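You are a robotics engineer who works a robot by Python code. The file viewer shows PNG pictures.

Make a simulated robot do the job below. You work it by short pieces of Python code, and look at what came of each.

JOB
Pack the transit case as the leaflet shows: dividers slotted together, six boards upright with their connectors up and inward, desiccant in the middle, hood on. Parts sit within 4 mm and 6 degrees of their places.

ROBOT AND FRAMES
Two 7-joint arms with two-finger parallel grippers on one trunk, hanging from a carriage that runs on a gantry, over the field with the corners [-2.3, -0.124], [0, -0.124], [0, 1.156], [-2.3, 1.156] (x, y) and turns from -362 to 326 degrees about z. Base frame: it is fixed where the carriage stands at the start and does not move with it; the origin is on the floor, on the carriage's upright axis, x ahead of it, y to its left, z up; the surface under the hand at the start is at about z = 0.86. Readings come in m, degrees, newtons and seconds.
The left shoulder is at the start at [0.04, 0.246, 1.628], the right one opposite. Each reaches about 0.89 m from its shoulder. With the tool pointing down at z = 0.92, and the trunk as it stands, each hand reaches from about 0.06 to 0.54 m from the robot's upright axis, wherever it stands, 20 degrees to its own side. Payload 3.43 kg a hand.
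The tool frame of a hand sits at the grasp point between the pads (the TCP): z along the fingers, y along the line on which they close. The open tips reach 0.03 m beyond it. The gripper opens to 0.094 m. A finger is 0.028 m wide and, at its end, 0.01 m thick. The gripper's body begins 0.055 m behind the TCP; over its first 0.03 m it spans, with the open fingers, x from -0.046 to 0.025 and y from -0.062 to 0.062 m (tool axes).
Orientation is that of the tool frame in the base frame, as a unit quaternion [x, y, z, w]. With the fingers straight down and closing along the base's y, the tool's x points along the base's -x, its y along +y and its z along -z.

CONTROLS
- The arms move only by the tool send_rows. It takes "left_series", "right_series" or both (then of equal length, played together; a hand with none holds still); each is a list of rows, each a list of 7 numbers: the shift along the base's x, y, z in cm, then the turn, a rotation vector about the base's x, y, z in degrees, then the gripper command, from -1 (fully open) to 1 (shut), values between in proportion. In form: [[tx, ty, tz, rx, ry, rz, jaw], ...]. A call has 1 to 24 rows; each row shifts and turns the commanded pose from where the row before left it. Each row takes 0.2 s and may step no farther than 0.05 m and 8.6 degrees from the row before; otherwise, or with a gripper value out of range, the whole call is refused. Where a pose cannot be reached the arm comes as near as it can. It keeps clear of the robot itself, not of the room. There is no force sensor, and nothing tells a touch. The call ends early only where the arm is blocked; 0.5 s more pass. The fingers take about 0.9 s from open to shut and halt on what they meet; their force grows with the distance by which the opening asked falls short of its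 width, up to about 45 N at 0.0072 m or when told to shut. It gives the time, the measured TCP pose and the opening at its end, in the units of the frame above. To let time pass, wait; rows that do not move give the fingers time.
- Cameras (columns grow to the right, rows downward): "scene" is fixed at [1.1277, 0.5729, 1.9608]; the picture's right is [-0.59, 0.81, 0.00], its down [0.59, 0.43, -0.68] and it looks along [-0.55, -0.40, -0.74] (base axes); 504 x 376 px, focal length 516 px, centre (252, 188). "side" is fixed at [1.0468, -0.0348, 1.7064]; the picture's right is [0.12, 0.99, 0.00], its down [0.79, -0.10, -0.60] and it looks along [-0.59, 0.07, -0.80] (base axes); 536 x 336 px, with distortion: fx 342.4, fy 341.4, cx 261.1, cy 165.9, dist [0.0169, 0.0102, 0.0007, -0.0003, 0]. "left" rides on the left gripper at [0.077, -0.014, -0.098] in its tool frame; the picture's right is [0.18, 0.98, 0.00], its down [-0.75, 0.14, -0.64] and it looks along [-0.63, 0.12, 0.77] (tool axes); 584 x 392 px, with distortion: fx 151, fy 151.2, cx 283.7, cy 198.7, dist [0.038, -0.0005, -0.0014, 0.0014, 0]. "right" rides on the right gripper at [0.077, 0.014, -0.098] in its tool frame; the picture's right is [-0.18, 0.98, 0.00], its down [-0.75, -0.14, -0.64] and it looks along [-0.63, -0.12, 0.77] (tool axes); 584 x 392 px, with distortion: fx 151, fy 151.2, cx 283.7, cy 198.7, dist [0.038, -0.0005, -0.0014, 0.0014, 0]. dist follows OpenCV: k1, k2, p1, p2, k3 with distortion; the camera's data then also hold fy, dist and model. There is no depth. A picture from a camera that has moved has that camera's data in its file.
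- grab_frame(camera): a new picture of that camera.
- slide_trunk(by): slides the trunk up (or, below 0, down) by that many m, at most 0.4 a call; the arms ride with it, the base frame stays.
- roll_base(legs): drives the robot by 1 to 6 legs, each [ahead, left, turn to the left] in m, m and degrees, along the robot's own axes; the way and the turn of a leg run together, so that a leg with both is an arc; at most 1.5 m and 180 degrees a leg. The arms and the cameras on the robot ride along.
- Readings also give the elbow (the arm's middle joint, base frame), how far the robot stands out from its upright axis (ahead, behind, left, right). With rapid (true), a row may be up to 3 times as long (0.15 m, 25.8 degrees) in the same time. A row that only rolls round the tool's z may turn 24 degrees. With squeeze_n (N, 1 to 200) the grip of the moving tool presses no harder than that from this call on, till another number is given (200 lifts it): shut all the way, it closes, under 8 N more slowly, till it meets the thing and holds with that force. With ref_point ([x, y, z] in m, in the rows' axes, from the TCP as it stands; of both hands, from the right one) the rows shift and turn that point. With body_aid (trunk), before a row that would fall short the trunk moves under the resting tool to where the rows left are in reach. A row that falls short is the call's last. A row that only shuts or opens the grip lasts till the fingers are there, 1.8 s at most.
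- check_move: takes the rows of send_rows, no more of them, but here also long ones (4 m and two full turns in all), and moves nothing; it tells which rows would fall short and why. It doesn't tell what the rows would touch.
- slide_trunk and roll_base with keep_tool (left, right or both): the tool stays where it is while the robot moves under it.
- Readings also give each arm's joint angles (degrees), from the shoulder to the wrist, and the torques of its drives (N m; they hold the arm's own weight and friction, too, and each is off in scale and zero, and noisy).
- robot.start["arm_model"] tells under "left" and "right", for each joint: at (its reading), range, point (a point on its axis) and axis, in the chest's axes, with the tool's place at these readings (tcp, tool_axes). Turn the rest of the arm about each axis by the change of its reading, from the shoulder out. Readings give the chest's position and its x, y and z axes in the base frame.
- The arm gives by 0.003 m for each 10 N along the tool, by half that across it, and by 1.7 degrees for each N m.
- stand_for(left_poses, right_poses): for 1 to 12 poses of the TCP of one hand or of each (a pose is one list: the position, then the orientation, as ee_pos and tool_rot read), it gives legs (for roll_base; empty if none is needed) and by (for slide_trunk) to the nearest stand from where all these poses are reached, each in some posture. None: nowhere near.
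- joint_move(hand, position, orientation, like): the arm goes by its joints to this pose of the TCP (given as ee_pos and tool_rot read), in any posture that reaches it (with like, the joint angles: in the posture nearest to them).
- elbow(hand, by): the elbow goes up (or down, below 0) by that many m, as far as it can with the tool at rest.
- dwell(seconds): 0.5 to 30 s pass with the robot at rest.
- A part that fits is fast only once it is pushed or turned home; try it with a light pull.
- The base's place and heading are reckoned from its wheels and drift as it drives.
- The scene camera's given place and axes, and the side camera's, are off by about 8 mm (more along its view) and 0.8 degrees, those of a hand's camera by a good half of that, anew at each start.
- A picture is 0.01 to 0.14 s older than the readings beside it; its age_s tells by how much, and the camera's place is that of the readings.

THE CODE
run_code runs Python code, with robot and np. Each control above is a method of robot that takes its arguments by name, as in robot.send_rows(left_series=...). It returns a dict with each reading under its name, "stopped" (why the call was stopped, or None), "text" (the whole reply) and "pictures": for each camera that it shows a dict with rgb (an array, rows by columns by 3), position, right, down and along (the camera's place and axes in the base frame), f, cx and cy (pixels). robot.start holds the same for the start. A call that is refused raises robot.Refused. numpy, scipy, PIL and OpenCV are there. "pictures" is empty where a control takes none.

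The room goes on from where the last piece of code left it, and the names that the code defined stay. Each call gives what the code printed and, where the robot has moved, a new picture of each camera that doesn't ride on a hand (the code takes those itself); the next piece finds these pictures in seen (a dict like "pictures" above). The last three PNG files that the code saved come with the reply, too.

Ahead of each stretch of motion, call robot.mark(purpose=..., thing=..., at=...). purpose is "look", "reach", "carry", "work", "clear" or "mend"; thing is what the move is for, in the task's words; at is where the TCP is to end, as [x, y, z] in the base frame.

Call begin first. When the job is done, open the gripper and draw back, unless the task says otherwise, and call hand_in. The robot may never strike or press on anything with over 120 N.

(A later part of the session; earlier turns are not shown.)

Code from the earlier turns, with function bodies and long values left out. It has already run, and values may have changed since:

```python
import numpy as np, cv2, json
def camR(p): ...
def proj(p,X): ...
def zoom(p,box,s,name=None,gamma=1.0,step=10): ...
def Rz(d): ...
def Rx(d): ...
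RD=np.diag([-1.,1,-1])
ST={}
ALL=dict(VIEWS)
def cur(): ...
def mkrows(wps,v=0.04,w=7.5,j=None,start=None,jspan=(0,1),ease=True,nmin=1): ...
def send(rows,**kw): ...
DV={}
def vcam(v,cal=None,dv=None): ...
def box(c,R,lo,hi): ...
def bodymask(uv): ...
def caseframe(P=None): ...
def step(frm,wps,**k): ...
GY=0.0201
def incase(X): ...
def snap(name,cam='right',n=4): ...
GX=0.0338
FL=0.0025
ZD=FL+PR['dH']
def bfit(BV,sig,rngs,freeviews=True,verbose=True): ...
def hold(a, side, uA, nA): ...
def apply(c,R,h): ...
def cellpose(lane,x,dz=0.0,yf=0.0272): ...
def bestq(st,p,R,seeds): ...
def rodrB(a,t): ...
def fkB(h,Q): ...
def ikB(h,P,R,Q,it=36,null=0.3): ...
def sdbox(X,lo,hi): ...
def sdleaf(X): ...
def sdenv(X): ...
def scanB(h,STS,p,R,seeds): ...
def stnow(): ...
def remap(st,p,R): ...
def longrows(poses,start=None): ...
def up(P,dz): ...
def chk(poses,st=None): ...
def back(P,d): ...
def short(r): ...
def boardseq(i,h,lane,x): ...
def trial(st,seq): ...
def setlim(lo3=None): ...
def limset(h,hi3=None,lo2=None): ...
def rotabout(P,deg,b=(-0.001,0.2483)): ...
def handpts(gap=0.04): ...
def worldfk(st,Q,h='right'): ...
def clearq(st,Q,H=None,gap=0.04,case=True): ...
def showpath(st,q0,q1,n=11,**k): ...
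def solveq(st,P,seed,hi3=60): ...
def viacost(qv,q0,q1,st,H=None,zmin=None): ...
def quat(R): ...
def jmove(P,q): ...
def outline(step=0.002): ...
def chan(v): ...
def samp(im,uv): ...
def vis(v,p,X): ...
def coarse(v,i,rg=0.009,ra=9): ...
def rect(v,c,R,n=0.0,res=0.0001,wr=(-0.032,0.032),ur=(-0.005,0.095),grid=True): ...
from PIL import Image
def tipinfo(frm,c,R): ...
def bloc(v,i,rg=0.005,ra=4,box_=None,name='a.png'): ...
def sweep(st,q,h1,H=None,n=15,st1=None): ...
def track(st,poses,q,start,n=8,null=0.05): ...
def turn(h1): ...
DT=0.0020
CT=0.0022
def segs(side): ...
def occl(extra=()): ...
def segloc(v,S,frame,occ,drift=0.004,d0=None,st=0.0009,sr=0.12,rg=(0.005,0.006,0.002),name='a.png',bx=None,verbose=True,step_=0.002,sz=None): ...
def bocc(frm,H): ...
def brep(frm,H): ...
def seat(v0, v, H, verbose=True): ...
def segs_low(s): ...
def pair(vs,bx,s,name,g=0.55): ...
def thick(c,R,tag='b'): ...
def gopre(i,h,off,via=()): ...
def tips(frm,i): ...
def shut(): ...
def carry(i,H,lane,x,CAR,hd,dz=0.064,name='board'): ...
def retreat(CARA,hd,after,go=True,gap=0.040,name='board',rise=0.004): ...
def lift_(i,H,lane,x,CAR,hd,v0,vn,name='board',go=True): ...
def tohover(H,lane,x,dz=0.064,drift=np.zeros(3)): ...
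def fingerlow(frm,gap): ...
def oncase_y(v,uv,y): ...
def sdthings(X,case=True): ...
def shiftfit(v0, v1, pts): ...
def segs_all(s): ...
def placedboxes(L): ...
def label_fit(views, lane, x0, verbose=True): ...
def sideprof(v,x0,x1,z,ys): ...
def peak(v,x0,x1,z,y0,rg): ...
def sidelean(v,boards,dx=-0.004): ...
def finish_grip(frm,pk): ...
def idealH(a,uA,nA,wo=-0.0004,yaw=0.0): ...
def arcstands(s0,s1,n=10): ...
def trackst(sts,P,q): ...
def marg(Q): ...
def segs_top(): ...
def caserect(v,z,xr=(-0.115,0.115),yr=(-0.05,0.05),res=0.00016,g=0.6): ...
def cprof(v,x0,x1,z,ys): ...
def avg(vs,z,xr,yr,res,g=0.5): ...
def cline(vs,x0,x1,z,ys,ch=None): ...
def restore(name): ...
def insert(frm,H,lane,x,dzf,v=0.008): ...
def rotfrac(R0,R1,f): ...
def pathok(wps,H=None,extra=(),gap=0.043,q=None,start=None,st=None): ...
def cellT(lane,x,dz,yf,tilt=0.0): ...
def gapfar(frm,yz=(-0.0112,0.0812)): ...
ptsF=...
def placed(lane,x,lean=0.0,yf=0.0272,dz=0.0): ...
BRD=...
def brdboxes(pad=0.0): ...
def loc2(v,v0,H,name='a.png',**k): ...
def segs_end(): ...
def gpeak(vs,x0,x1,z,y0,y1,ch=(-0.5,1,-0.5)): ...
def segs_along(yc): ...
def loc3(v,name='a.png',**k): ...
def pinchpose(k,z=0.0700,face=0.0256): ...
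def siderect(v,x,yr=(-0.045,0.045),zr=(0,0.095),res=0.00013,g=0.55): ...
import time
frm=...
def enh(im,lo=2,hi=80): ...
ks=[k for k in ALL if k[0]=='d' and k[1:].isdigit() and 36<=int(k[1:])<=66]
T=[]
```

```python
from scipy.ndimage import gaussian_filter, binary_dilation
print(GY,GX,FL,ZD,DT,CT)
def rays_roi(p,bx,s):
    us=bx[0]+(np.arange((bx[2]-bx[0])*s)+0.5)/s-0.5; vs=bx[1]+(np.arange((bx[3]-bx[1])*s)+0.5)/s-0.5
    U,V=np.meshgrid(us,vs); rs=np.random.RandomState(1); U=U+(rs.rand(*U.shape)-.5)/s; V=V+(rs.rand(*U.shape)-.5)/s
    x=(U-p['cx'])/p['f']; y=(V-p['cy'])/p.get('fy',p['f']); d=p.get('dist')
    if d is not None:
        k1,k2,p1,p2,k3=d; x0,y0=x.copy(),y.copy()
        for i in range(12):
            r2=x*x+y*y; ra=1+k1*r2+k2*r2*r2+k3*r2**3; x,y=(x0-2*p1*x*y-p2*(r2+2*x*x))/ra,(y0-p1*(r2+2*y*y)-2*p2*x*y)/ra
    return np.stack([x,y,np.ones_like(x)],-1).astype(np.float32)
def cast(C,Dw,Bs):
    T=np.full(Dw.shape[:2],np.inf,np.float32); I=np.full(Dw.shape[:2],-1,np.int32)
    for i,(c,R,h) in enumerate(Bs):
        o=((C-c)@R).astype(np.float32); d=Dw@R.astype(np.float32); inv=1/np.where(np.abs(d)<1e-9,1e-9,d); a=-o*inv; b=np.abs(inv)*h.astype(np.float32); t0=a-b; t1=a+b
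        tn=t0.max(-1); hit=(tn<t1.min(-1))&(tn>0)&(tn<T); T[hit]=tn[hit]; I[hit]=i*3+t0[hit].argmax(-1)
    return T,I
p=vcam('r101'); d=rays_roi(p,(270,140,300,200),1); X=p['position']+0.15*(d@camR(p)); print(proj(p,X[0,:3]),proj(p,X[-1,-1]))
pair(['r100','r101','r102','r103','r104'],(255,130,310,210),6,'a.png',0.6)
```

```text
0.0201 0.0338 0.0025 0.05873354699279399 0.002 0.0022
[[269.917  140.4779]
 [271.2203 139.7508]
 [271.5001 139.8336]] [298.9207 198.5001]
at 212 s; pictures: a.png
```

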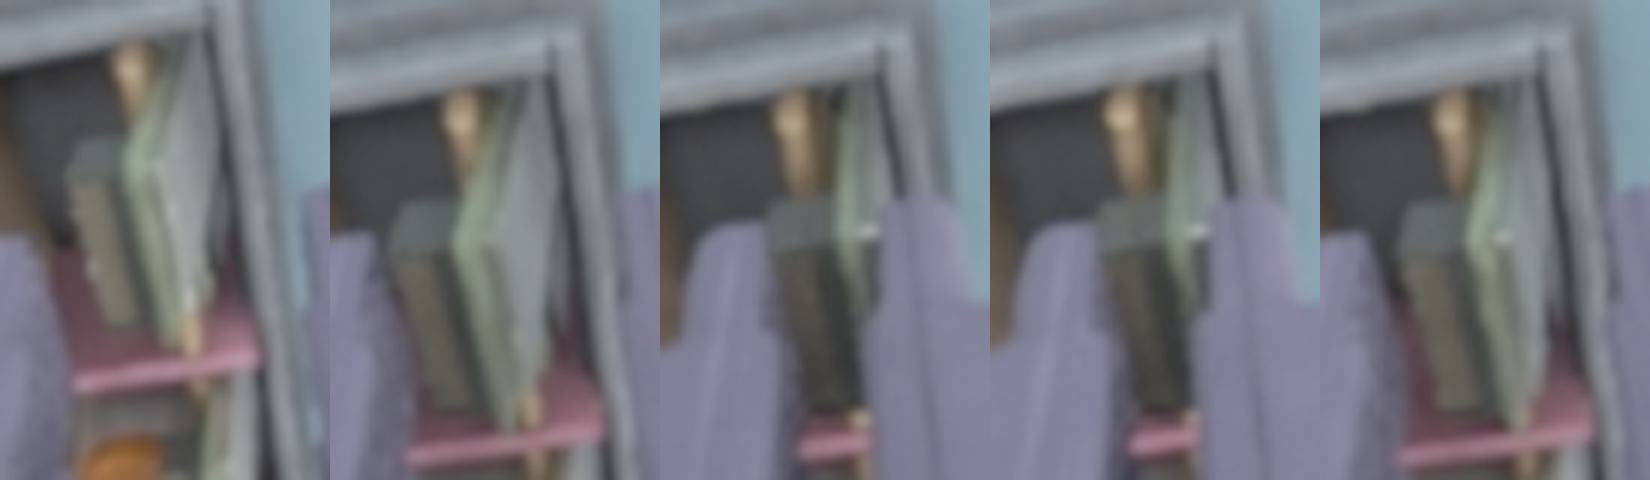

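```python
GEO=dict(tp=1.6,tb=3.0,iw=2.0,it=3.0,ib=3.0,cn=10.5,cw0=-23.3,cw1=6.85,cu0=68.8,cu1=80.5,bL=84.3,bL1=46.7,bW=26.2,bw1=9.7,dy=20.1,dyaw=0.,dt=1.73,zd=58.7,dL=98.9,wi=33.85,wo=38.85,xi=99.9,xo=104.9,rim=48.7,lz=37.,lw=4.8,gx=33.8,ct=2.2,cL=32.7,dyB=20.1,dyawB=0.,gxp=33.8,sig=0.9)
def bpose(lane,x,yf,lean,yaw,dz):
    n=np.array([0,-lane,0.]); u=np.array([0,0,1.]); return np.array([x,lane*yf,1.5+dz]),Rz(yaw)@np.c_[np.cross(u,n),u,n]@Rx(lean)
def bboxes(g,c,R):
    return [box(c,R,(-g['bW'],0,-g['tp']),(g['bW'],g['bL1'],0)),box(c,R,(-g['bW'],g['bL1']-0.1,-g['tp']),(g['bw1'],g['bL'],0)),box(c,R,(-g['bW']+g['iw'],g['ib'],-g['tp']-g['tb']),(g['bw1']-g['iw'],g['bL']-g['it'],-g['tp'])),box(c,R,(g['cw0'],g['cu0'],0),(g['cw1'],g['cu1'],g['cn']))]
def cboxes(g):
    o=np.zeros(3); E=np.eye(3); B=[box(o,E,(-500,-500,-5),(500,500,0)),box(o,E,(-101,-35,0),(101,35,1.5))]
    for s in(-1,1):
        B+=[box(o,E,(-g['xo'],s*g['wi'],0),(g['xo'],s*g['wo'],g['rim'])),box(o,E,(s*g['xi'],-g['wi'],0),(s*g['xo'],g['wi'],g['rim'])),
            box(o,E,(-g['xo']-g['lw'],s*(g['wo']-.1),31),(g['xo']+g['lw'],s*(g['wo']+g['lw']),g['lz'])),box(o,E,(s*(g['xo']-.1),-g['wo'],31),(s*(g['xo']+g['lw']),g['wo'],g['lz']))]
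    B+=[box([0,g['dy'],0],Rz(g['dyaw']),(-g['dL'],-g['dt'],0),(g['dL'],g['dt'],g['zd'])),box([0,-g['dyB'],0],Rz(g['dyawB']),(-g['dL'],-g['dt'],0),(g['dL'],g['dt'],g['zd']))]
    B+=[box([x,0,0],E,(-g['ct'],-g['cL'],0),(g['ct'],g['cL'],g['zd']+0.1)) for x in(-g['gx'],g['gxp'])]
    return B
class View:
    def __init__(s_,v,bx,s=3,maskf=None,fing=True):
        s_.v=v; s_.bx=bx; s_.s=s; p=vcam(v); c,R=caseframe(); s_.C=incase(p['position'])*1000; s_.D=(rays_roi(p,bx,s)@(camR(p)@R)).astype(np.float32)
        s_.im=(ALL[v]['rgb'][bx[1]:bx[3],bx[0]:bx[2]]/255.); h,w=s_.im.shape[:2]; m=np.zeros((h,w),bool); m[2:-2,2:-2]=True
        if fing:
            U,V=np.meshgrid(np.arange(bx[0],bx[2]),np.arange(bx[1],bx[3])); a=s_.im
            pur=(a[...,2]-a[...,1]>0.045)&(a[...,0]-a[...,1]>0.0)&(a[...,2]>a[...,0]); m&=~binary_dilation(pur,iterations=3); m&=~bodymask(np.c_[U.ravel(),V.ravel()]).reshape(h,w)
        if maskf is not None: m&=maskf(s_)
        s_.m=m; s_.keys=None
    def fit(s_,Bs,dc,sig,show=False,gam=1.0):
        C=s_.C+dc; T,I=cast(C,s_.D,Bs); X=C+np.where(np.isfinite(T),T,0)[...,None]*s_.D; s=s_.s; h,w=s_.m.shape
        if s_.keys is None:
            s_.keys=[]
            for i in np.unique(I):
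                mm=I==i
                if mm.sum()>s*s*0.7:
                    Y=X[mm]; mu=Y.mean(0); u,sv,vt=np.linalg.svd(Y-mu,full_matrices=False); sd=sv/np.sqrt(len(Y)); s_.keys.append((i,mu,vt/np.maximum(sd,1e-3)[:,None],[k for k in range(2) if sd[k]>2.5 and mm.sum()>s*s*8],mm.sum()>s*s*25))
        A=[];reg=[]; rest=np.ones(I.shape,bool)
        for i,mu,W,ax,big in s_.keys:
            mm=I==i; rest&=~mm; A.append(mm.astype(np.float32)); reg.append(0.01)
            for k in ax:
                t=np.clip(((X-mu)@W[k]),-2.5,2.5).astype(np.float32)*mm; A.append(t); reg.append(0.3)
                if big and k==0: A.append((t*t-1)*mm); reg.append(0.6)
        A.append(rest.astype(np.float32)); reg.append(0.01)
        A=np.stack(A,-1); n=A.shape[-1]
        A=np.concatenate([cv2.GaussianBlur(A[...,i:i+400],(0,0),sig*s).reshape(h*s,w*s,-1) for i in range(0,n,400)],-1)[s//2::s,s//2::s]
        y=s_.im**gam; mu=y[s_.m].mean(0); Am=A[s_.m].astype(float); co=np.linalg.solve(Am.T@Am+np.diag(np.array(reg)**2),Am.T@(y[s_.m]-mu))
        pr=np.clip(A@co+mu,1e-4,None)**(1/gam)
        if show: return pr
        return (pr-s_.im)[s_.m].ravel()
def rfit(f,x0,steps,pri,it=8,sc=0.02):
    x=x0.copy(); lam=0.0
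    def full(x):
        e=f(x)/sc; return np.r_[np.sign(e)*np.sqrt(2*np.log1p(e*e/2))*0.3,(x-x0)/pri]
    r=full(x)
    for i in range(it):
        J=np.stack([(full(x+np.eye(len(x))[k]*steps[k])-full(x-np.eye(len(x))[k]*steps[k]))/(2*steps[k]) for k in range(len(x))],1); H=J.T@J; d=-np.linalg.solve(H,J.T@r); best=None
        for a in(2,1,0.5,0.2):
            r2=full(x+a*d)
            if best is None or r2@r2<best[0]: best=(r2@r2,a,r2)
        if best[0]>=r@r-0.02: break
        x=x+best[1]*d; r=best[2]
    return x,np.sqrt(np.diag(np.linalg.inv(H))),r@r
def fitboard(V,lane,x,yf,lean,free,g0=None,others=(),it=8,gam=1.0):
    g0=dict(GEO if g0 is None else g0); names=['x','yf','lean','yaw','dz','cx','cy','cz']+list(free)
    # yf and lean are fitted by way of the face's y at u=70
    x0=np.r_[x,yf-70*np.sin(np.radians(lean)),lean,0,0,0,0,0,[g0[k] for k in free]]; pri=np.r_[3,4,6,2,1.5,1.5,1.5,1.5,list(free.values())]; steps=np.r_[.3,.15,.3,.4,.3,.3,.15,.3,[0.06 if k=='sig' else 0.15 for k in free]]
    def mk(z):
        g=dict(g0); g.update(zip(free,z[8:])); B=cboxes(g)+bboxes(g,*bpose(lane,z[0],z[1]+70*np.sin(np.radians(z[2])),z[2],z[3],z[4]))
        for o in others: B+=bboxes(g0,*bpose(*o))
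        return B,z[5:8],g['sig']
    V.keys=None; z,sd,c=rfit(lambda z:V.fit(*mk(z),gam=gam),x0,steps,pri,it); zz=z.copy(); zz[1]+=70*np.sin(np.radians(z[2]))
    print(V.v,'cost %.0f'%c,' '.join('%s %.1f(%.1f)'%a for a in zip(names,zz,sd)),'topface %.1f'%(zz[1]-84.3*np.sin(np.radians(z[2]))))
    pr=V.fit(*mk(z),show=True,gam=gam); return dict(zip(names,zz)),np.hstack([V.im,np.where(V.m[...,None],pr,V.im*0.5)])
def showfits(ims,name='a.png',s=7,g=0.6):
    H=max(i.shape[0] for i in ims); Image.fromarray(cv2.resize((np.clip(np.hstack([np.pad(i,((0,H-i.shape[0]),(0,1),(0,0))) for i in ims]),0,1)**g*255).astype(np.uint8),None,fx=s,fy=s,interpolation=cv2.INTER_CUBIC)).save(name)
t0=time.time()
FR=dict(tb=1,iw=1.5,it=2,cn=1.5,dy=1.5,dt=0.4,sig=0.3,wo=0.7,cu0=2,cu1=2)
V=View('r101',(258,133,302,204)); o,im=fitboard(V,1,-67.6,29,6,FR); print(time.time()-t0)
showfits([im],s=12)
```

```text
r101 cost 336 x -65.6(0.3) yf 28.7(0.2) lean 7.1(0.2) yaw 0.4(0.3) dz -1.4(0.6) cx 0.5(0.2) cy 0.0(0.1) cz -0.5(0.5) tb 2.0(0.2) iw 2.6(0.3) it 4.1(0.5) cn 11.3(0.4) dy 18.9(0.1) dt 2.0(0.1) sig 1.5(0.1) wo 38.6(0.3) cu0 66.3(0.8) cu1 78.4(1.0) topface 18.3
52.15568447113037
at 212 s; pictures: a.png
```

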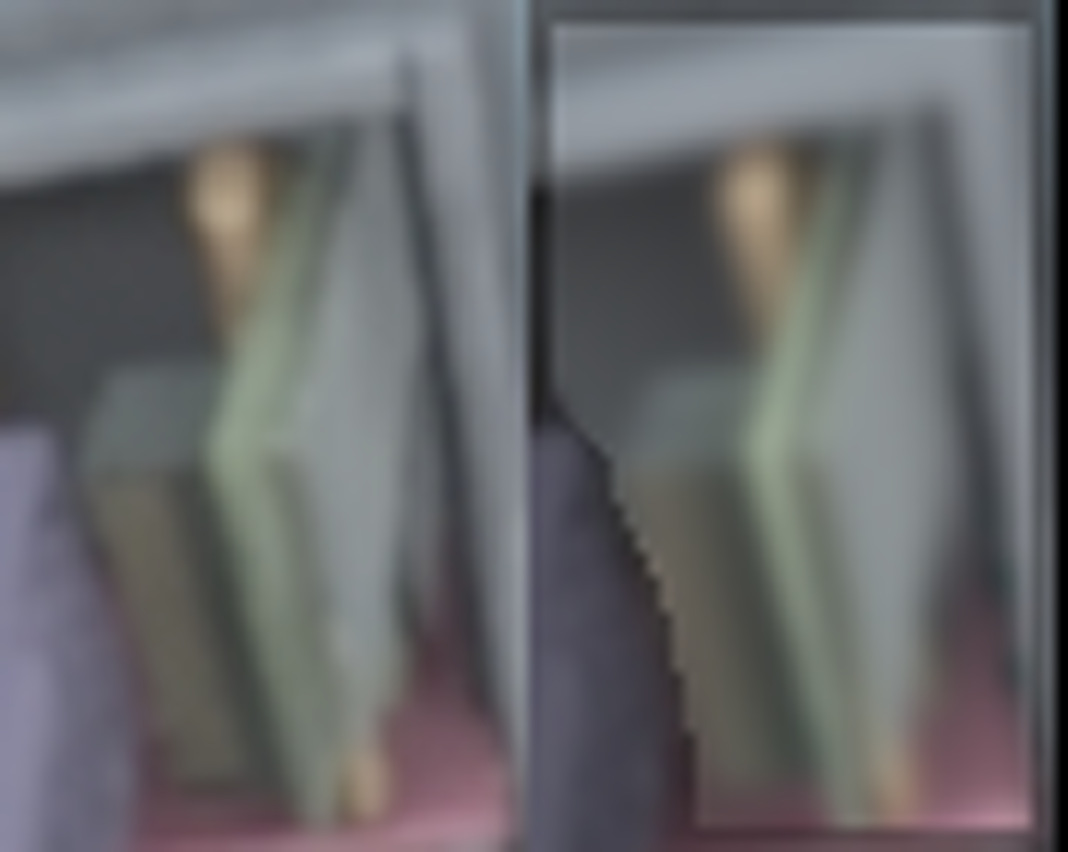

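```python
import os; print(os.cpu_count())
def cast(C,Dw,Bs):
    T=np.full(Dw.shape[:2],np.inf,np.float32); I=np.full(Dw.shape[:2],-1,np.int32); Df=Dw.reshape(-1,3).T.copy(); T=T.ravel(); I=I.ravel()
    for i,(c,R,h) in enumerate(Bs):
        o=((C-c)@R).astype(np.float32); d=R.T.astype(np.float32)@Df; inv=1/(d+np.float32(1e-12)); a=-o[:,None]*inv; b=np.abs(inv)*h.astype(np.float32)[:,None]; t0=a-b; t1=a+b
        tn=np.maximum(np.maximum(t0[0],t0[1]),t0[2]); hit=np.nonzero((tn<np.minimum(np.minimum(t1[0],t1[1]),t1[2]))&(tn>0)&(tn<T))[0]; T[hit]=tn[hit]; I[hit]=i*3+t0[:,hit].argmax(0)
    return T.reshape(Dw.shape[:2]),I.reshape(Dw.shape[:2])
def vfit(s_,Bs,dc,sig,show=False,gam=1.0):
    import scipy.sparse as sp
    C=s_.C+dc; T,I=cast(C,s_.D,Bs); X=(C+np.where(np.isfinite(T),T,0)[...,None]*s_.D).reshape(-1,3); I=I.ravel()+1; s=s_.s; h,w=s_.m.shape; nI=3*len(Bs)+1
    if s_.keys is None:
        MU=np.zeros((nI,3)); W=np.zeros((nI,2,3)); col=np.zeros((nI,4),int); reg=[0.01,1e3]; col[:,1:]=1
        for i in np.unique(I):
            mm=I==i; n=mm.sum()
            if n>s*s*0.7:
                Y=X[mm]; mu=Y.mean(0); u,sv,vt=np.linalg.svd(Y-mu,full_matrices=False); sd=sv/np.sqrt(n); MU[i]=mu; W[i]=(vt/np.maximum(sd,1e-3)[:,None])[:2]; col[i,0]=len(reg); reg.append(0.01)
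                for k in range(2):
                    if sd[k]>2.5 and n>s*s*8: col[i,1+k]=len(reg); reg.append(0.3)
                if n>s*s*25: col[i,3]=len(reg); reg.append(0.6)
        s_.keys=(MU,W,col,np.array(reg)); s_.G={}
    MU,W,col,reg=s_.keys; t=np.clip(np.einsum('nk,njk->nj',X-MU[I],W[I]),-2.5,2.5); N=len(I)
    A=sp.csr_matrix((np.c_[np.ones(N),t,t[:,0]**2-1].ravel(),col[I].ravel(),np.arange(0,4*N+1,4)),shape=(N,len(reg)))
    k=round(float(sig),3)
    if k not in s_.G:
        def g1(n):
            d=(np.arange(n*s)[None]+0.5)/s-0.5-np.arange(n)[:,None]; g=np.exp(-d*d/2/k/k)*(np.abs(d)<3*k); return sp.csr_matrix(g/g.sum(1,keepdims=True))
        s_.G[k]=(sp.kron(sp.eye(h*s),g1(w)).tocsr(),sp.kron(g1(h),sp.eye(w)).tocsr())
    Ga,Gb=s_.G[k]; A=(Gb@(Ga@A)).toarray(); m=s_.m.ravel()
    y=s_.im.reshape(-1,3)**gam; mu=y[m].mean(0); Am=A[m]; co=np.linalg.solve(Am.T@Am+np.diag(reg**2),Am.T@(y[m]-mu))
    pr=(np.clip(A@co+mu,1e-4,None)**(1/gam)).reshape(h,w,3)
    return pr if show else (pr-s_.im)[s_.m].ravel()
View.fit=vfit
t0=time.time(); GEO.update(sig=1.0,dy=19.2,dt=1.9)
FR=dict(tp=0.4,tb=1,iw=1.5,it=2,cn=1.5,dy=1.5,dt=0.4,wo=0.7,cu0=2,cu1=2)
ims=[]
for v,bx,yf,le in [('r100',(258,128,300,190),29,6.5),('r101',(258,133,302,204),29,6.5),('r103',(258,133,302,204),26,1),('r104',(258,133,302,204),27,3)]:
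    o,im=fitboard(View(v,bx),1,-66.5,yf,le,FR); ims.append(im); print(time.time()-t0)
showfits(ims,s=5)
```

```text
2
r100 cost 303 x -66.7(0.3) yf 29.0(0.2) lean 8.1(0.2) yaw 0.3(0.3) dz -0.1(0.6) cx -0.5(0.2) cy -0.7(0.1) cz 2.1(0.4) tp 2.0(0.2) tb 2.3(0.2) iw 2.8(0.3) it 3.2(0.5) cn 11.0(0.3) dy 18.5(0.1) dt 2.2(0.1) wo 38.9(0.3) cu0 66.7(0.8) cu1 80.4(0.5) topface 17.1
7.097790956497192
r101 cost 316 x -68.1(0.3) yf 27.3(0.1) lean 6.4(0.2) yaw 0.6(0.3) dz 2.3(0.6) cx -0.0(0.2) cy 0.0(0.1) cz 0.7(0.4) tp 2.4(0.2) tb 2.0(0.2) iw 3.4(0.2) it 5.0(0.4) cn 10.4(0.3) dy 18.7(0.1) dt 2.2(0.1) wo 38.4(0.2) cu0 66.8(0.6) cu1 78.5(0.6) topface 17.9
16.4704487323761
r103 cost 199 x -66.4(0.5) yf 25.7(0.3) lean 1.4(0.4) yaw -0.6(0.5) dz 0.1(0.8) cx 0.3(0.1) cy -0.2(0.1) cz 0.2(0.4) tp 1.9(0.3) tb 3.2(0.4) iw 3.0(0.6) it 2.4(1.1) cn 11.8(0.5) dy 18.3(0.2) dt 2.1(0.1) wo 38.2(0.3) cu0 67.4(0.9) cu1 80.5(0.9) topface 23.6
20.52486801147461
r104 cost 354 x -66.8(0.4) yf 27.3(0.1) lean 4.7(0.2) yaw -0.1(0.3) dz 0.2(0.6) cx -0.4(0.2) cy -1.1(0.1) cz 1.7(0.4) tp 2.6(0.2) tb 1.9(0.2) iw 3.4(0.2) it 3.7(0.5) cn 10.6(0.2) dy 18.5(0.1) dt 2.2(0.1) wo 38.3(0.2) cu0 66.4(0.9) cu1 80.0(0.6) topface 20.4
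29.4727725982666
at 212 s; pictures: a.png
```

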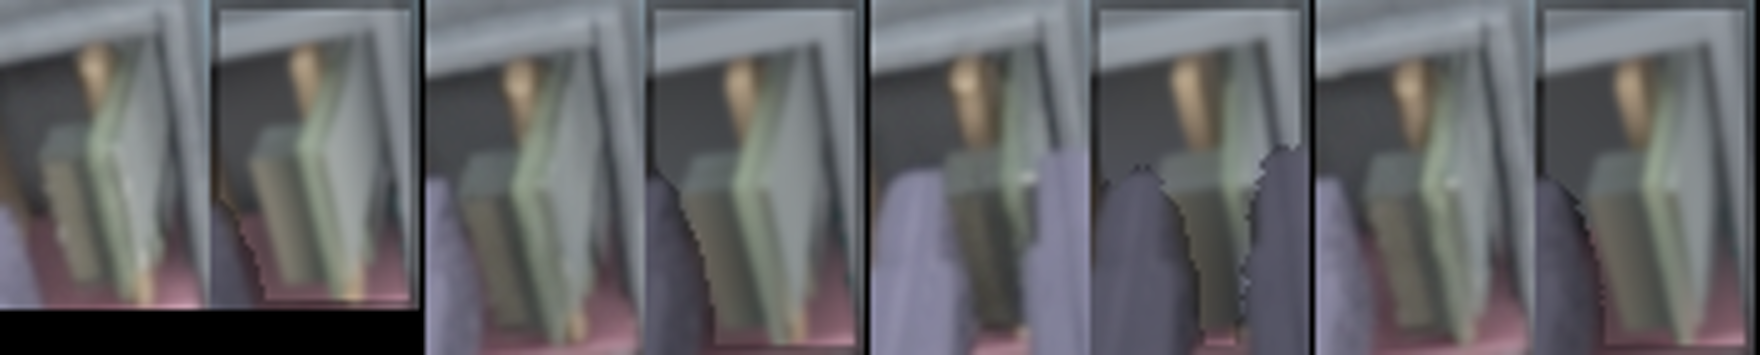

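```python
GEO.update(tp=1.9,tb=2.6,iw=3.0,it=3.5,cn=11.0,cu0=67.5,cu1=80.3,dt=2.1,dy=19.5,dyaw=0.5,wo=38.6)
LANE={'f+':-1,'f0':-1,'f-':-1,'n0':1,'n-':1,'n+':1}
G0=dict(GEO)
for k,(x,yt,le) in {'f+':(68.7,31,-4),'f0':(1,24,0.5),'f-':(-67.8,21.5,5),'n0':(0,21,5),'n-':(-66.7,20,6),'n+':(67,23.5,1.8)}.items():
    G0.update({k+'x':x,k+'y':yt,k+'l':le,k+'w':0.,k+'z':0.})   # y: face at u=70
def scene(g,boards):
    B=cboxes(g)
    for k in boards: B+=bboxes(g,*bpose(LANE[k],g[k+'x'],g[k+'y']+70*np.sin(np.radians(g[k+'l'])),g[k+'l'],g[k+'w'],g[k+'z']))
    return B
def gfit(Vs,g0,free,mk,it=6,cam=(1.5,1.5,1.2),name='a.png',s=5,quiet=False,gam=1.0):
    names=list(free); n=len(names); x0=np.r_[[g0[k] for k in names],np.zeros(3*len(Vs))]; pri=np.r_[list(free.values()),np.tile(cam,len(Vs))]; steps=np.r_[[min(0.25,free[k]/2) for k in names],np.full(3*len(Vs),0.2)]
    def gg(z): g=dict(g0); g.update(zip(names,z[:n])); return g
    cache={}
    def f(z):
        g=gg(z); B=mk(g); out=[]
        for i,V in enumerate(Vs):
            key=(i,z[:n].tobytes(),z[n+3*i:n+3*i+3].tobytes())
            if key not in cache:
                if len(cache)>60: cache.clear()
                cache[key]=V.fit(B,z[n+3*i:n+3*i+3],getattr(V,'sig',g['sig']),gam=gam)
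            out.append(cache[key])
        return np.concatenate(out)
    for V in Vs: V.keys=None
    z,sd,c=rfit(f,x0,steps,pri,it); g=gg(z)
    if not quiet: print([V.v for V in Vs],'cost %.0f'%c,' '.join('%s %.2f(%.1f)'%a for a in zip(names,z,sd)),'cam',np.round(z[n:].reshape(-1,3),1).tolist())
    for i,V in enumerate(Vs): V.dc=z[n+3*i:n+3*i+3]
    if name: showfits([np.hstack([V.im,np.where(V.m[...,None],V.fit(mk(g),V.dc,getattr(V,'sig',g['sig']),show=True,gam=gam),V.im*0.5)]) for V in Vs],name,s)
    return g
def bfree(k,x=2,y=3,l=4,w=1): return {k+'x':x,k+'y':y,k+'l':l,k+'w':w}
DV['r106']=DV['r105']
def roi(v,lo,hi,pad=2):
    c,R=caseframe(); X=np.array([[a,b,d] for a in(lo[0],hi[0]) for b in(lo[1],hi[1]) for d in(lo[2],hi[2])])/1000; u=proj(vcam(v),c+X@R.T); hh,ww=ALL[v]['rgb'].shape[:2]
    return tuple(np.r_[np.maximum(u.min(0)-pad,0),np.minimum(u.max(0)+pad,[ww,hh])].astype(int).tolist())
t0=time.time(); bx=roi('r106',(-108,-42,48),(-30,42,60)); print(bx)
fr={**bfree('f-'),**bfree('n-'),'dy':2,'dyB':2,'gx':1.5,'wi':0.5,'wo':0.5}
G0['dyaw']=0; G0['dy']=18.7
g1=gfit([View('r106',bx)],G0,fr,lambda g:scene(g,['f-','n-','f0','n0']),s=9); print(time.time()-t0)
```

```text
(251, 91, 350, 186)
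['r106'] cost 1657 f-x -64.57(0.2) f-y 21.76(0.1) f-l 3.56(0.3) f-w 0.57(0.3) n-x -67.99(0.1) n-y 19.69(0.1) n-l 6.33(0.1) n-w 0.07(0.1) dy 19.08(0.1) dyB 19.27(0.1) gx 33.43(0.1) wi 34.73(0.1) wo 39.09(0.1) cam [[0.3, -0.6, -0.6]]
26.637423992156982
at 212 s; pictures: a.png
```

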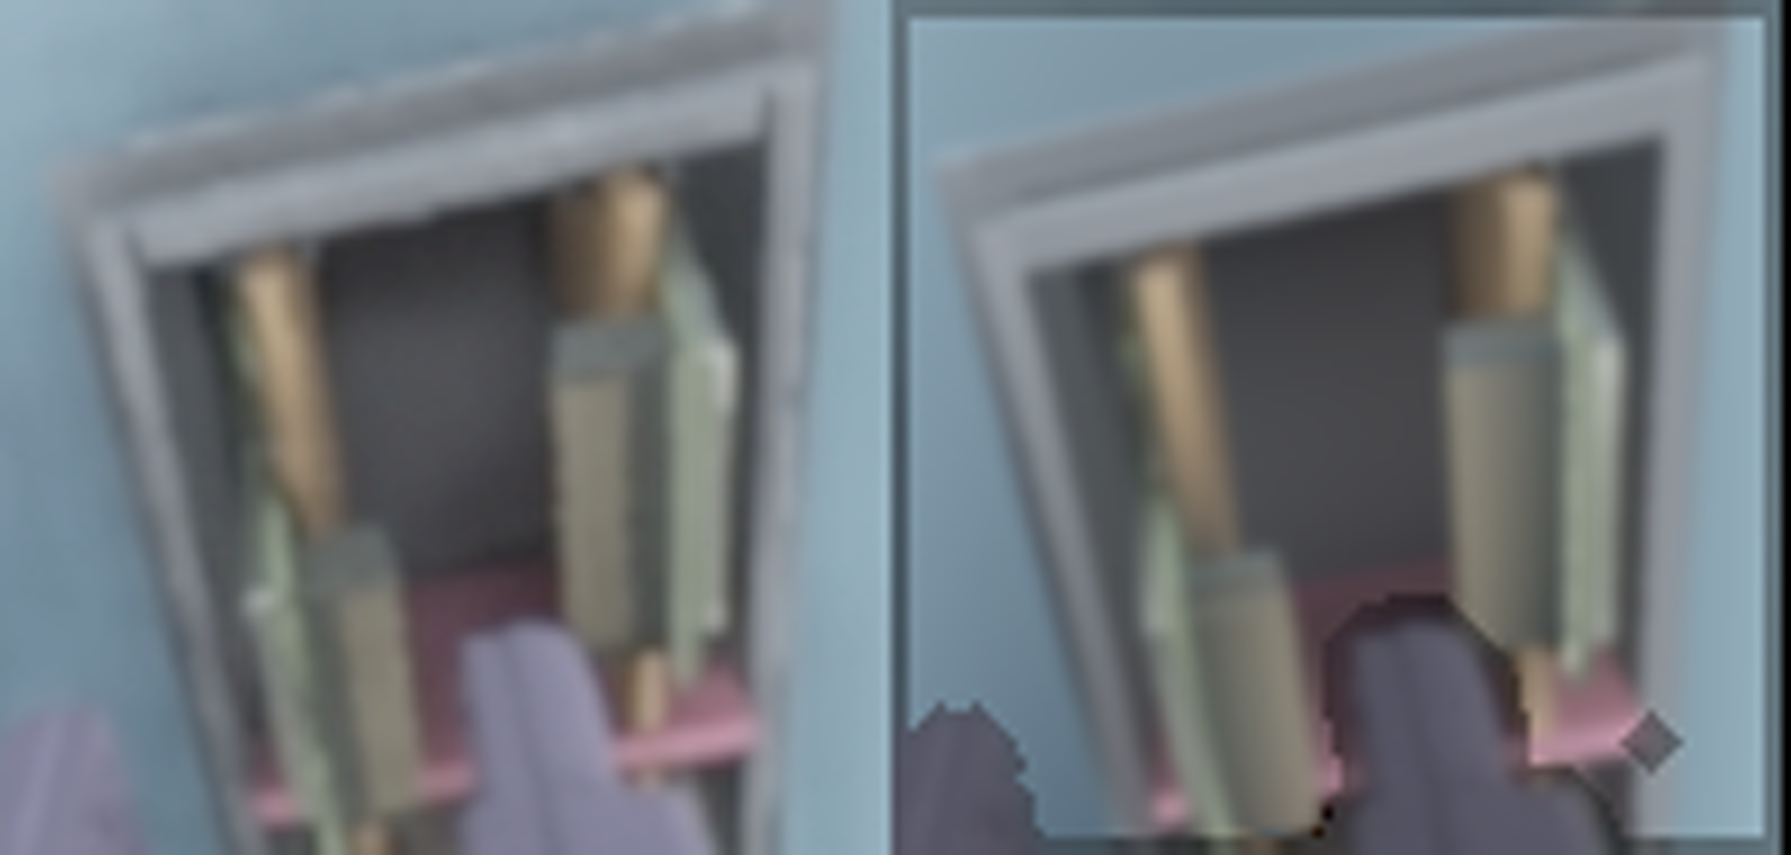

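```python
t0=time.time(); bx=roi('r99',(-40,-42,48),(106,42,86)); print(bx)
G1=dict(g1); G1.update({'f-x':-67.0,'wi':34.3,'wo':38.9,'dy':19.5,'dyB':19.6})
def nodes(V):
    a=V.im; org=(a[...,0]-a[...,2]>0.25)&(a[...,0]-a[...,1]>0.13)
    return ~binary_dilation(org,iterations=2)
fr={**bfree('f0'),**bfree('n0'),**bfree('f+'),**bfree('n+'),'dy':2,'dyB':2,'gx':1.5,'gxp':1.5}
g2=gfit([View('r99',bx,maskf=nodes)],G1,fr,lambda g:scene(g,['f-','n-','f0','n0','f+','n+']),s=12); print(time.time()-t0)
```

```text
(243, 118, 325, 229)
['r99'] cost 2193 f0x 1.47(0.3) f0y 23.82(0.2) f0l 0.94(0.4) f0w -1.10(0.3) n0x -1.17(0.2) n0y 21.35(0.1) n0l 5.19(0.1) n0w 1.07(0.2) f+x 70.03(0.3) f+y 32.39(0.1) f+l -3.20(0.4) f+w -0.04(0.3) n+x 66.21(0.4) n+y 24.30(0.1) n+l 2.33(0.2) n+w 0.29(0.2) dy 19.49(0.1) dyB 18.12(0.2) gx 33.06(0.1) gxp 34.76(0.2) cam [[0.7, -0.1, -0.7]]
27.32513117790222
at 212 s; pictures: a.png
```

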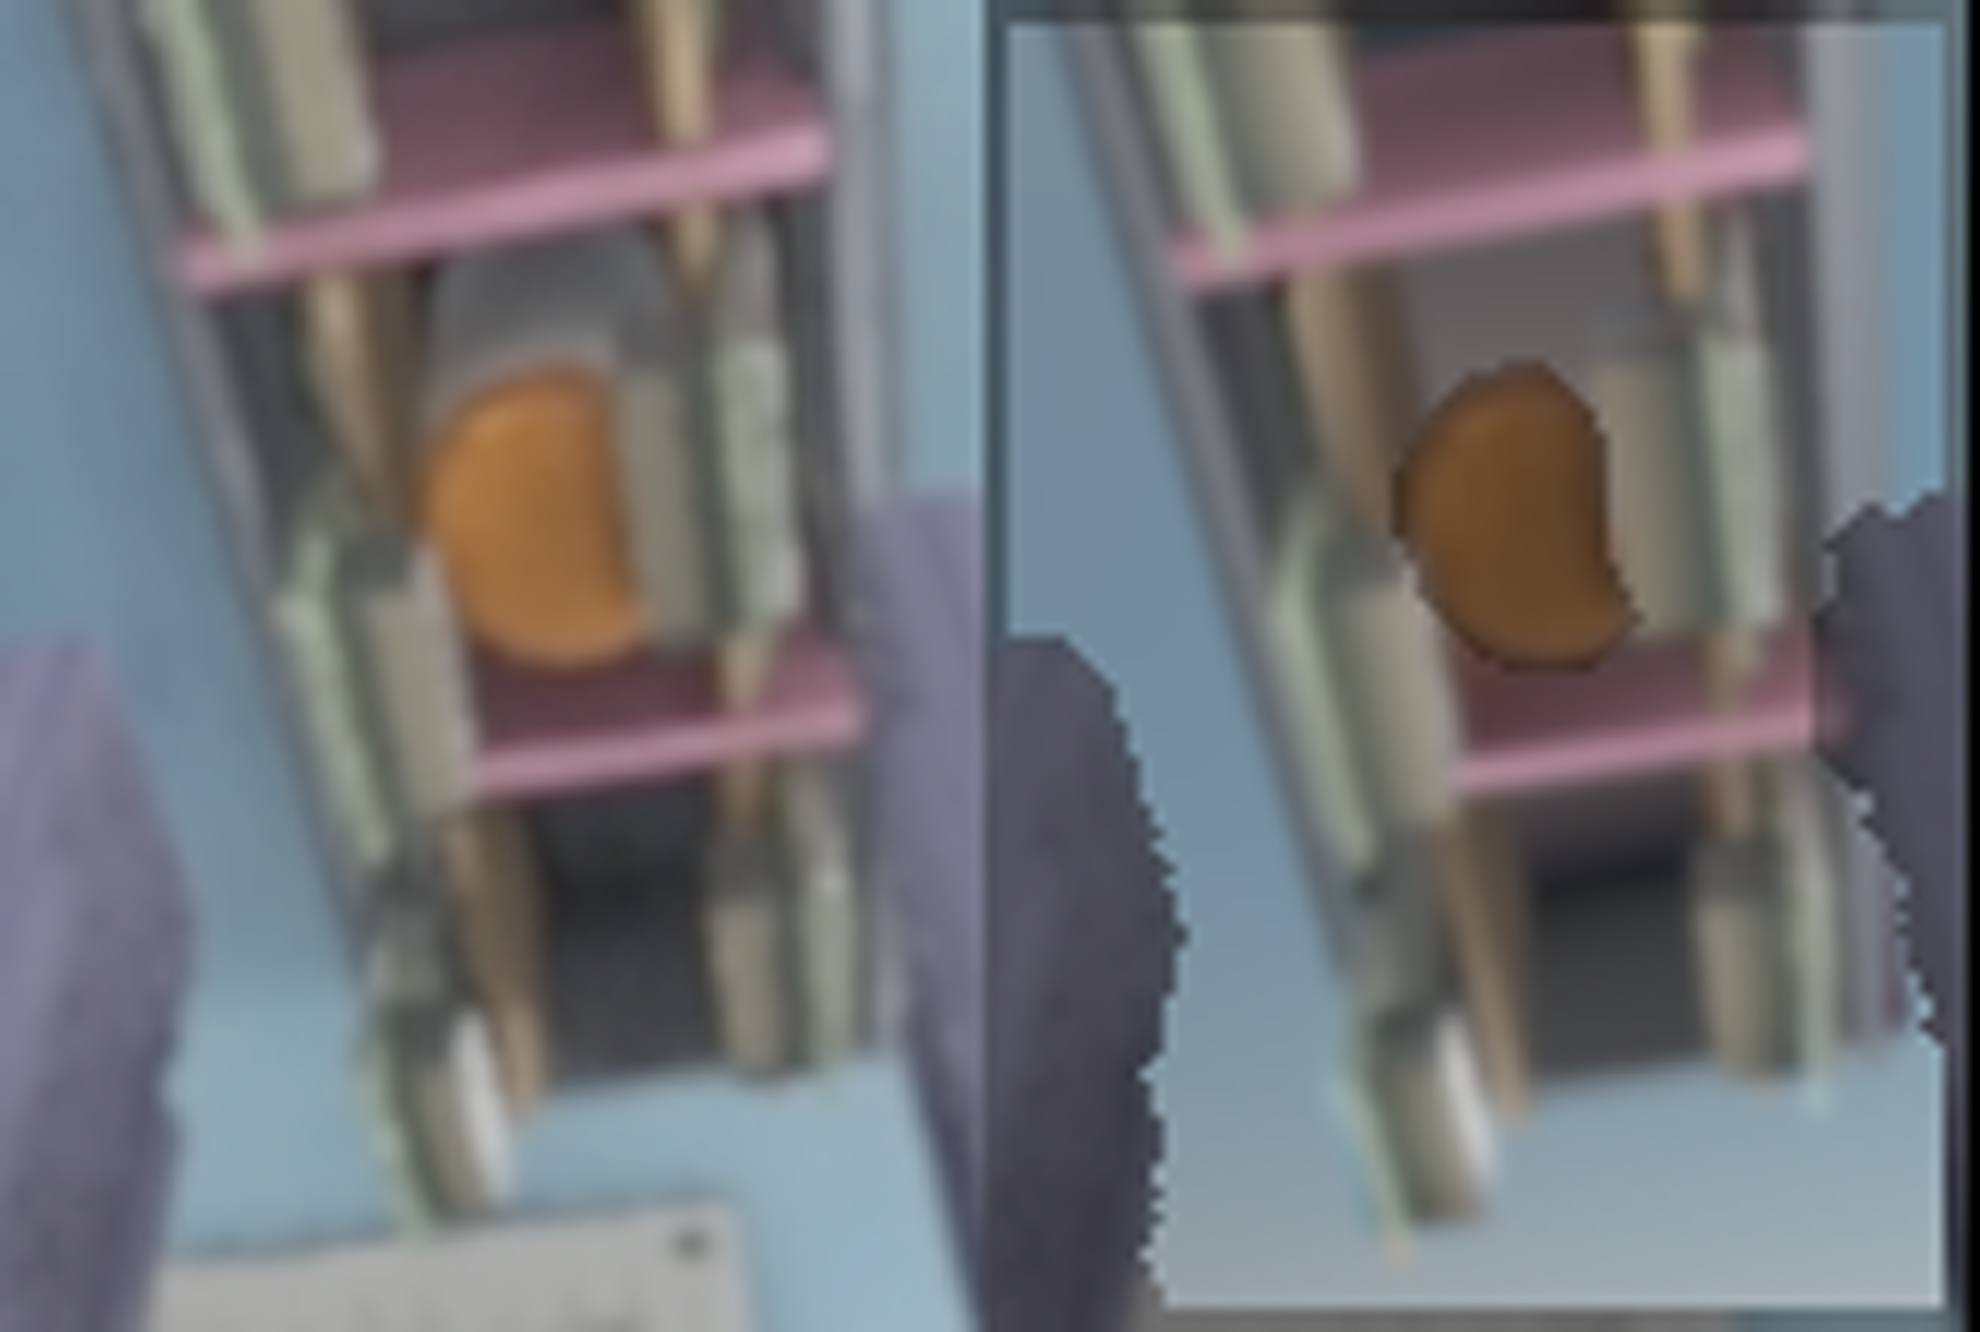

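```python
def tipP(x,y,z):
    c,R=caseframe(); return c+R@(np.array([x,y,z+30.])/1000),R@RD
frm=(frm[0]+np.array([0.3,-0.6,-0.6])/1000*0.6,frm[1])
print(np.round(incase(frm[0])*1000-[0,0,30],1))
wps=[tipP(-62,-22.6,84),tipP(-63.5,-23.2,75.5),tipP(-64,-26,73)]
wp2=[tipP(-64,-35.3,73)]
ok=pathok(wps+wp2,gap=0.034)
if ok:
    robot.mark(purpose='mend',thing='board 2',at=wp2[-1][0].round(4).tolist())
    rows=mkrows(wps,start=frm,v=0.008,ease=False)+mkrows(wp2,start=wps[-1],v=0.003,ease=False)
    print(np.round(np.array(rows)[:,:3]*10,1).tolist())
    p0=cur()[0]; send(rows); print(np.round((cur()[0]-p0)*1000,1),np.round(np.array(rows)[:,:3].sum(0)*10,1))
    frm=loc3('r107'); snap('s73','scene'); snap('d73','side')
    print('inner face',incase(frm[0]+0.03*frm[1][:,2])[1]*1000+ST['right_finger_gap']*500, shiftfit('s67','s73',ptsF))
    Image.fromarray(np.hstack([siderect('r107',-0.0775,(-0.045,0.0)),siderect('r107',-0.094,(-0.045,0.0))])).save('b.png')
```

```text
[-60.  -22.   96.4]
OK end q [ -4.  72. -47.  81. -38. -11. 105.] marg [45, 45, 45, 45, 45, 45, 45, 45, 46, 46, 46, 46, 46] {'case': [13, 12, 10, 9, 8, 8, 7, 7, 7, 7, 7, 7, 7, 6, 6, 5, 5, 4, 4, 2, 1, -1, -2, -4, -5]}
[[-1.0, -0.3, -6.2], [-1.0, -0.3, -6.2], [-1.1, -0.3, -6.4], [-0.9, -3.1, -4.7], [-0.0, -2.3, 0.0], [-0.0, -2.3, 0.0], [-0.0, -2.3, 0.0], [-0.0, -2.3, 0.0]]
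[ -4.8 -14.5 -24. ] [ -4.1 -13.3 -23.4]
r107 dv [ 2.3 -0.7 -1.3] [-0.05 -0.02  0.14] sd [0.4 0.4 0.4] good 55/116 res [('div-1', 0.0), ('in-1', -0.5), ('in-1', 0.1), ('div+1', -0.2), ('in+1', 0.1), ('in+1', 0.2), ('ce+1', -0.3), ('endin', 0.0)]
tip centre (case mm) [-64.  -36.9  72.8] rot [-0.06  0.45  0.01]
inner face -20.13221229904524 [-0.      0.     -0.0335]
at 214 s; pictures: scene, side, a.png, b.png
```

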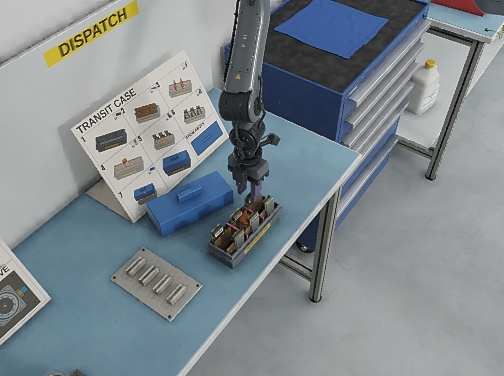

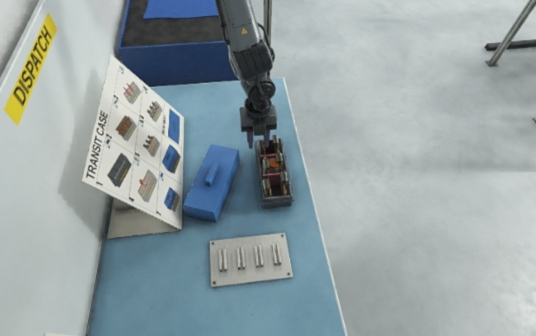

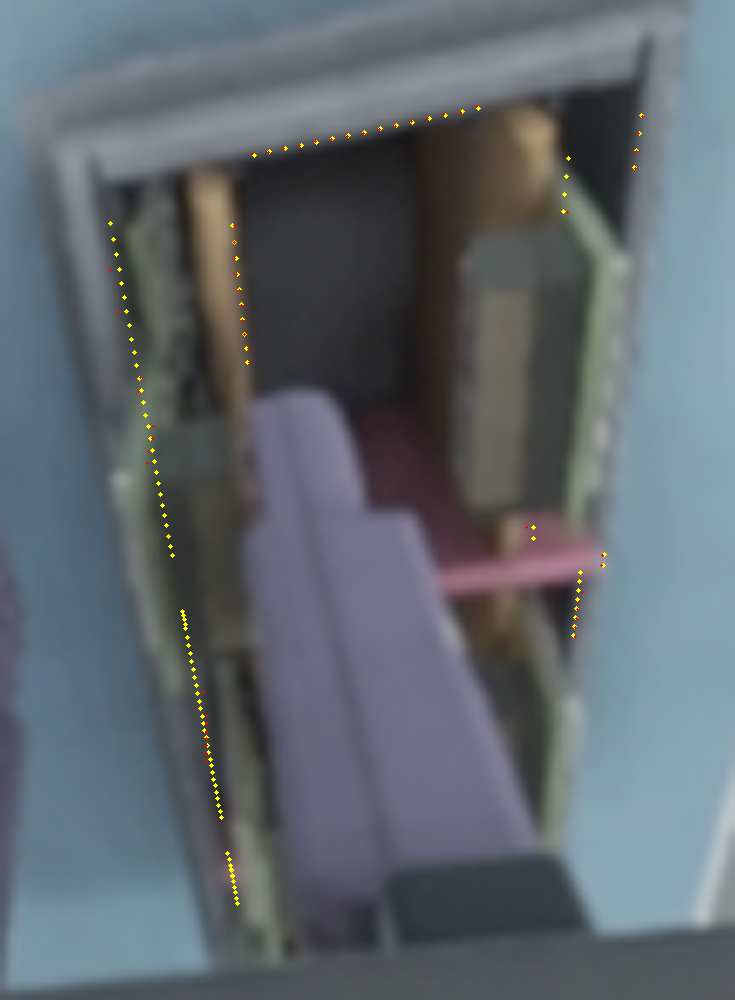

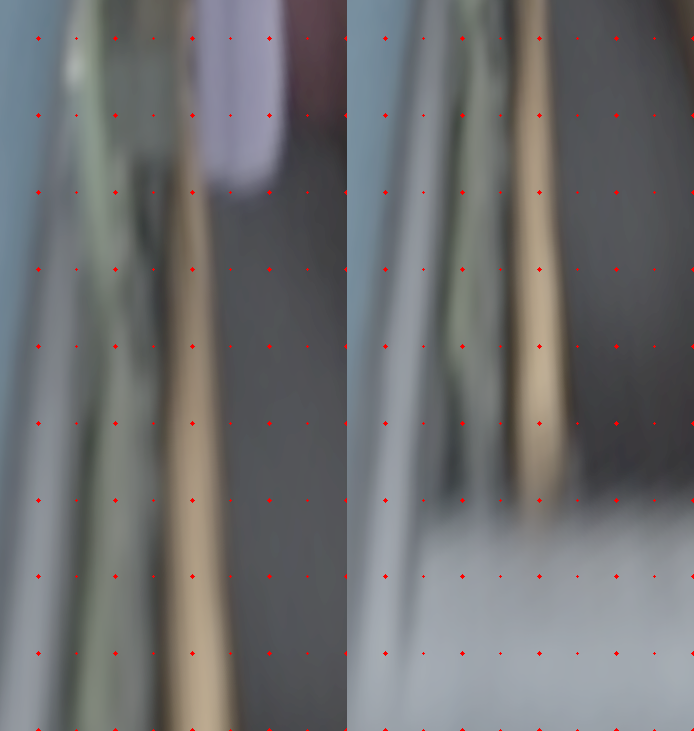

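```python
t0=time.time(); bx=roi('r107',(-106,-42,48),(-40,-12,86)); print(bx)
G2=dict(g2); G2.update({'dy':19.1,'dyB':19.4,'f-x':-67,'f-y':32,'f-l':-5,'f-w':0})
fr={**bfree('f-'),'dyB':2,'wi':0.7,'wo':0.7}
g3=gfit([View('r107',bx)],G2,fr,lambda g:scene(g,['f-','n-','f0','n0']),s=11); print(time.time()-t0)
zoom(ALL['r107'],(250,110,310,200),11,'b.png',0.5)
```

```text
(264, 114, 316, 209)
['r107'] cost 565 f-x -67.43(0.2) f-y 31.61(0.1) f-l -5.35(0.2) f-w 0.48(0.3) dyB 19.81(0.1) wi 34.78(0.2) wo 39.30(0.2) cam [[0.3, 0.5, 0.1]]
7.092647075653076
at 214 s; pictures: a.png, b.png
```

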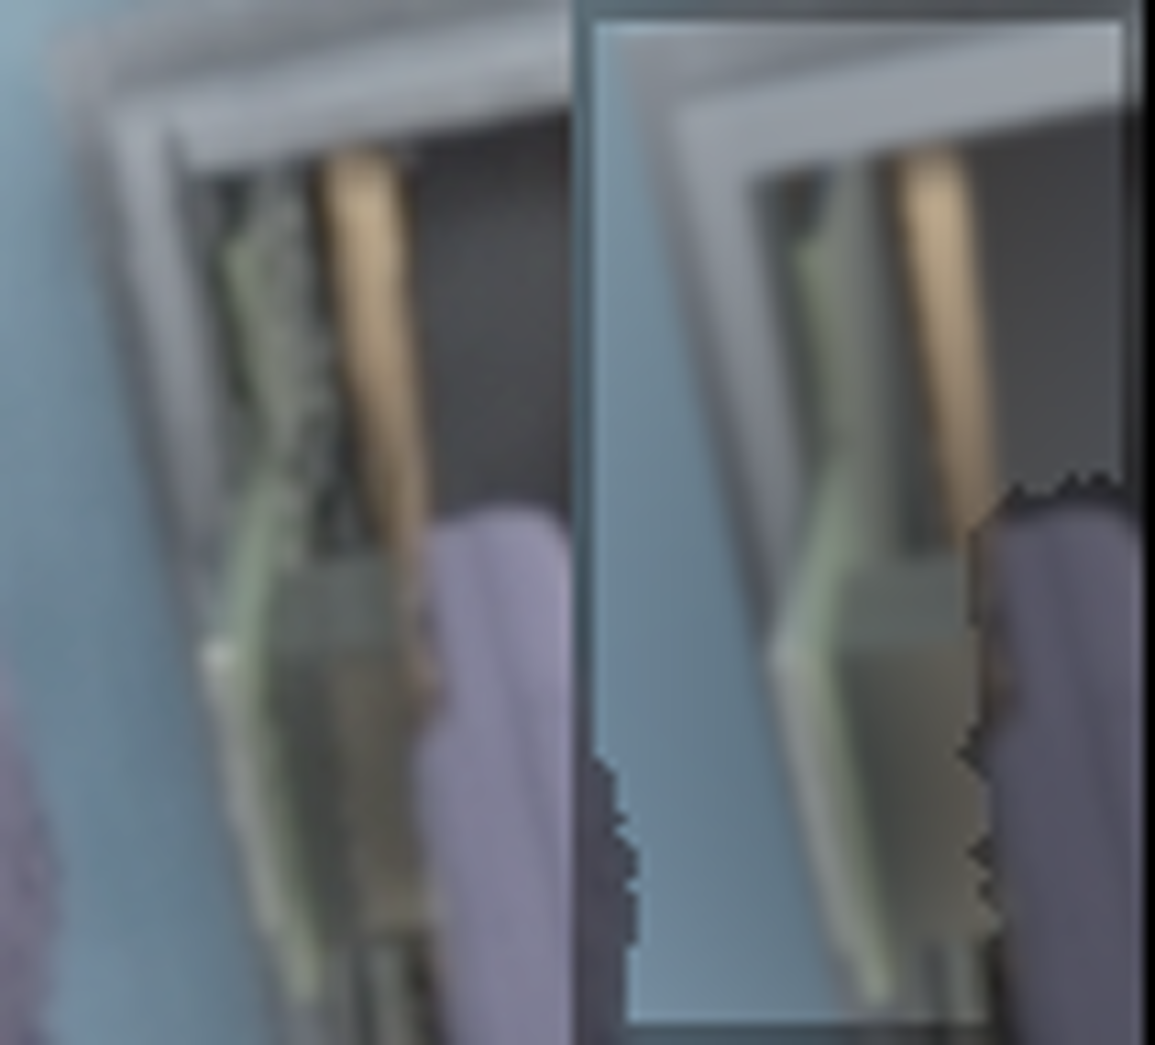

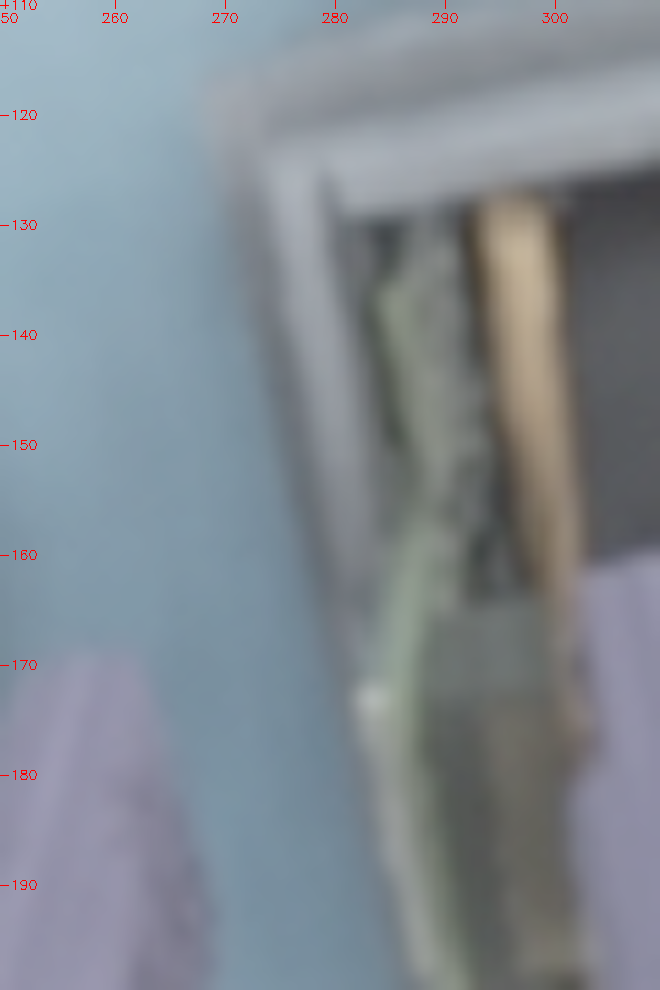

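```python
frm=(frm[0]+np.array([0.3,0.5,0.1])/1000*0.6,frm[1])
wp=[tipP(-64.5,-9.8,73)]
robot.mark(purpose='mend',thing='boards 5 and 2',at=wp[-1][0].round(4).tolist())
step(frm,wp,v=0.0036,ease=False)
BRD['n-']=(1,-0.0672,-3,0.0275); BRD['f-']=(-1,-0.0674,3,0.0256); BRD['f+']=(-1,0.0687,-5.6,0.0255)
frm=loc3('r108'); snap('s74','scene'); snap('d74','side')
yc=incase(frm[0]+0.03*frm[1][:,2])[1]*1000; print('faces',yc+ST['right_finger_gap']*500,yc-ST['right_finger_gap']*500, shiftfit('s67','s74',ptsF))
G3=dict(g3); G3.update({'wi':34.7,'wo':39.1,'f-y':22,'f-l':3,'n-y':30.5,'n-l':-3,'n-x':-67.3})
bx=roi('r108',(-106,-40,48),(-45,42,86))
g4=gfit([View('r108',bx)],G3,{**bfree('f-'),**bfree('n-'),'dy':2,'dyB':2},lambda g:scene(g,['f-','n-','f0','n0']),s=8,name='b.png')
```

```text
n 8 asked [-0.7 26.8  0.2] read [-0.6 26.6 -0.9] pos [0.4076 0.059  0.9664] rot err [ 0.23 -0.12 -0.1 ] gap 0.0336 q [-4.0, 70.6, -45.6, 84.6, -38.9, -15.1, 107.2] tq [5.87, 16.55, 5.44, 2.06, 0.04, -0.08, 0.12]
r108 dv [ 2.6  0.6 -1.2] [ 0.02 -0.    0.24] sd [0.4 0.4 0.4] good 74/105 res [('in-1', 0.2), ('in-1', -0.6), ('div+1', -0.0), ('ct', 0.3), ('ct', -0.2), ('ct', 0.3), ('ct', -0.9), ('endin', 0.0)]
tip centre (case mm) [-64.7  -7.9  72.8] rot [ 0.22 -0.13  0.07]
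faces 8.850634050444004 -24.749365949555997 [ 0.      0.     -0.0275]
['r108'] cost 2040 f-x -66.76(0.2) f-y 20.98(0.1) f-l 4.25(0.3) f-w 0.65(0.3) n-x -66.24(0.1) n-y 30.15(0.1) n-l -2.98(0.3) n-w -0.02(0.3) dy 19.30(0.1) dyB 18.82(0.1) cam [[0.5, -1.1, 0.1]]
at 216 s; pictures: scene, side, a.png, b.png
```

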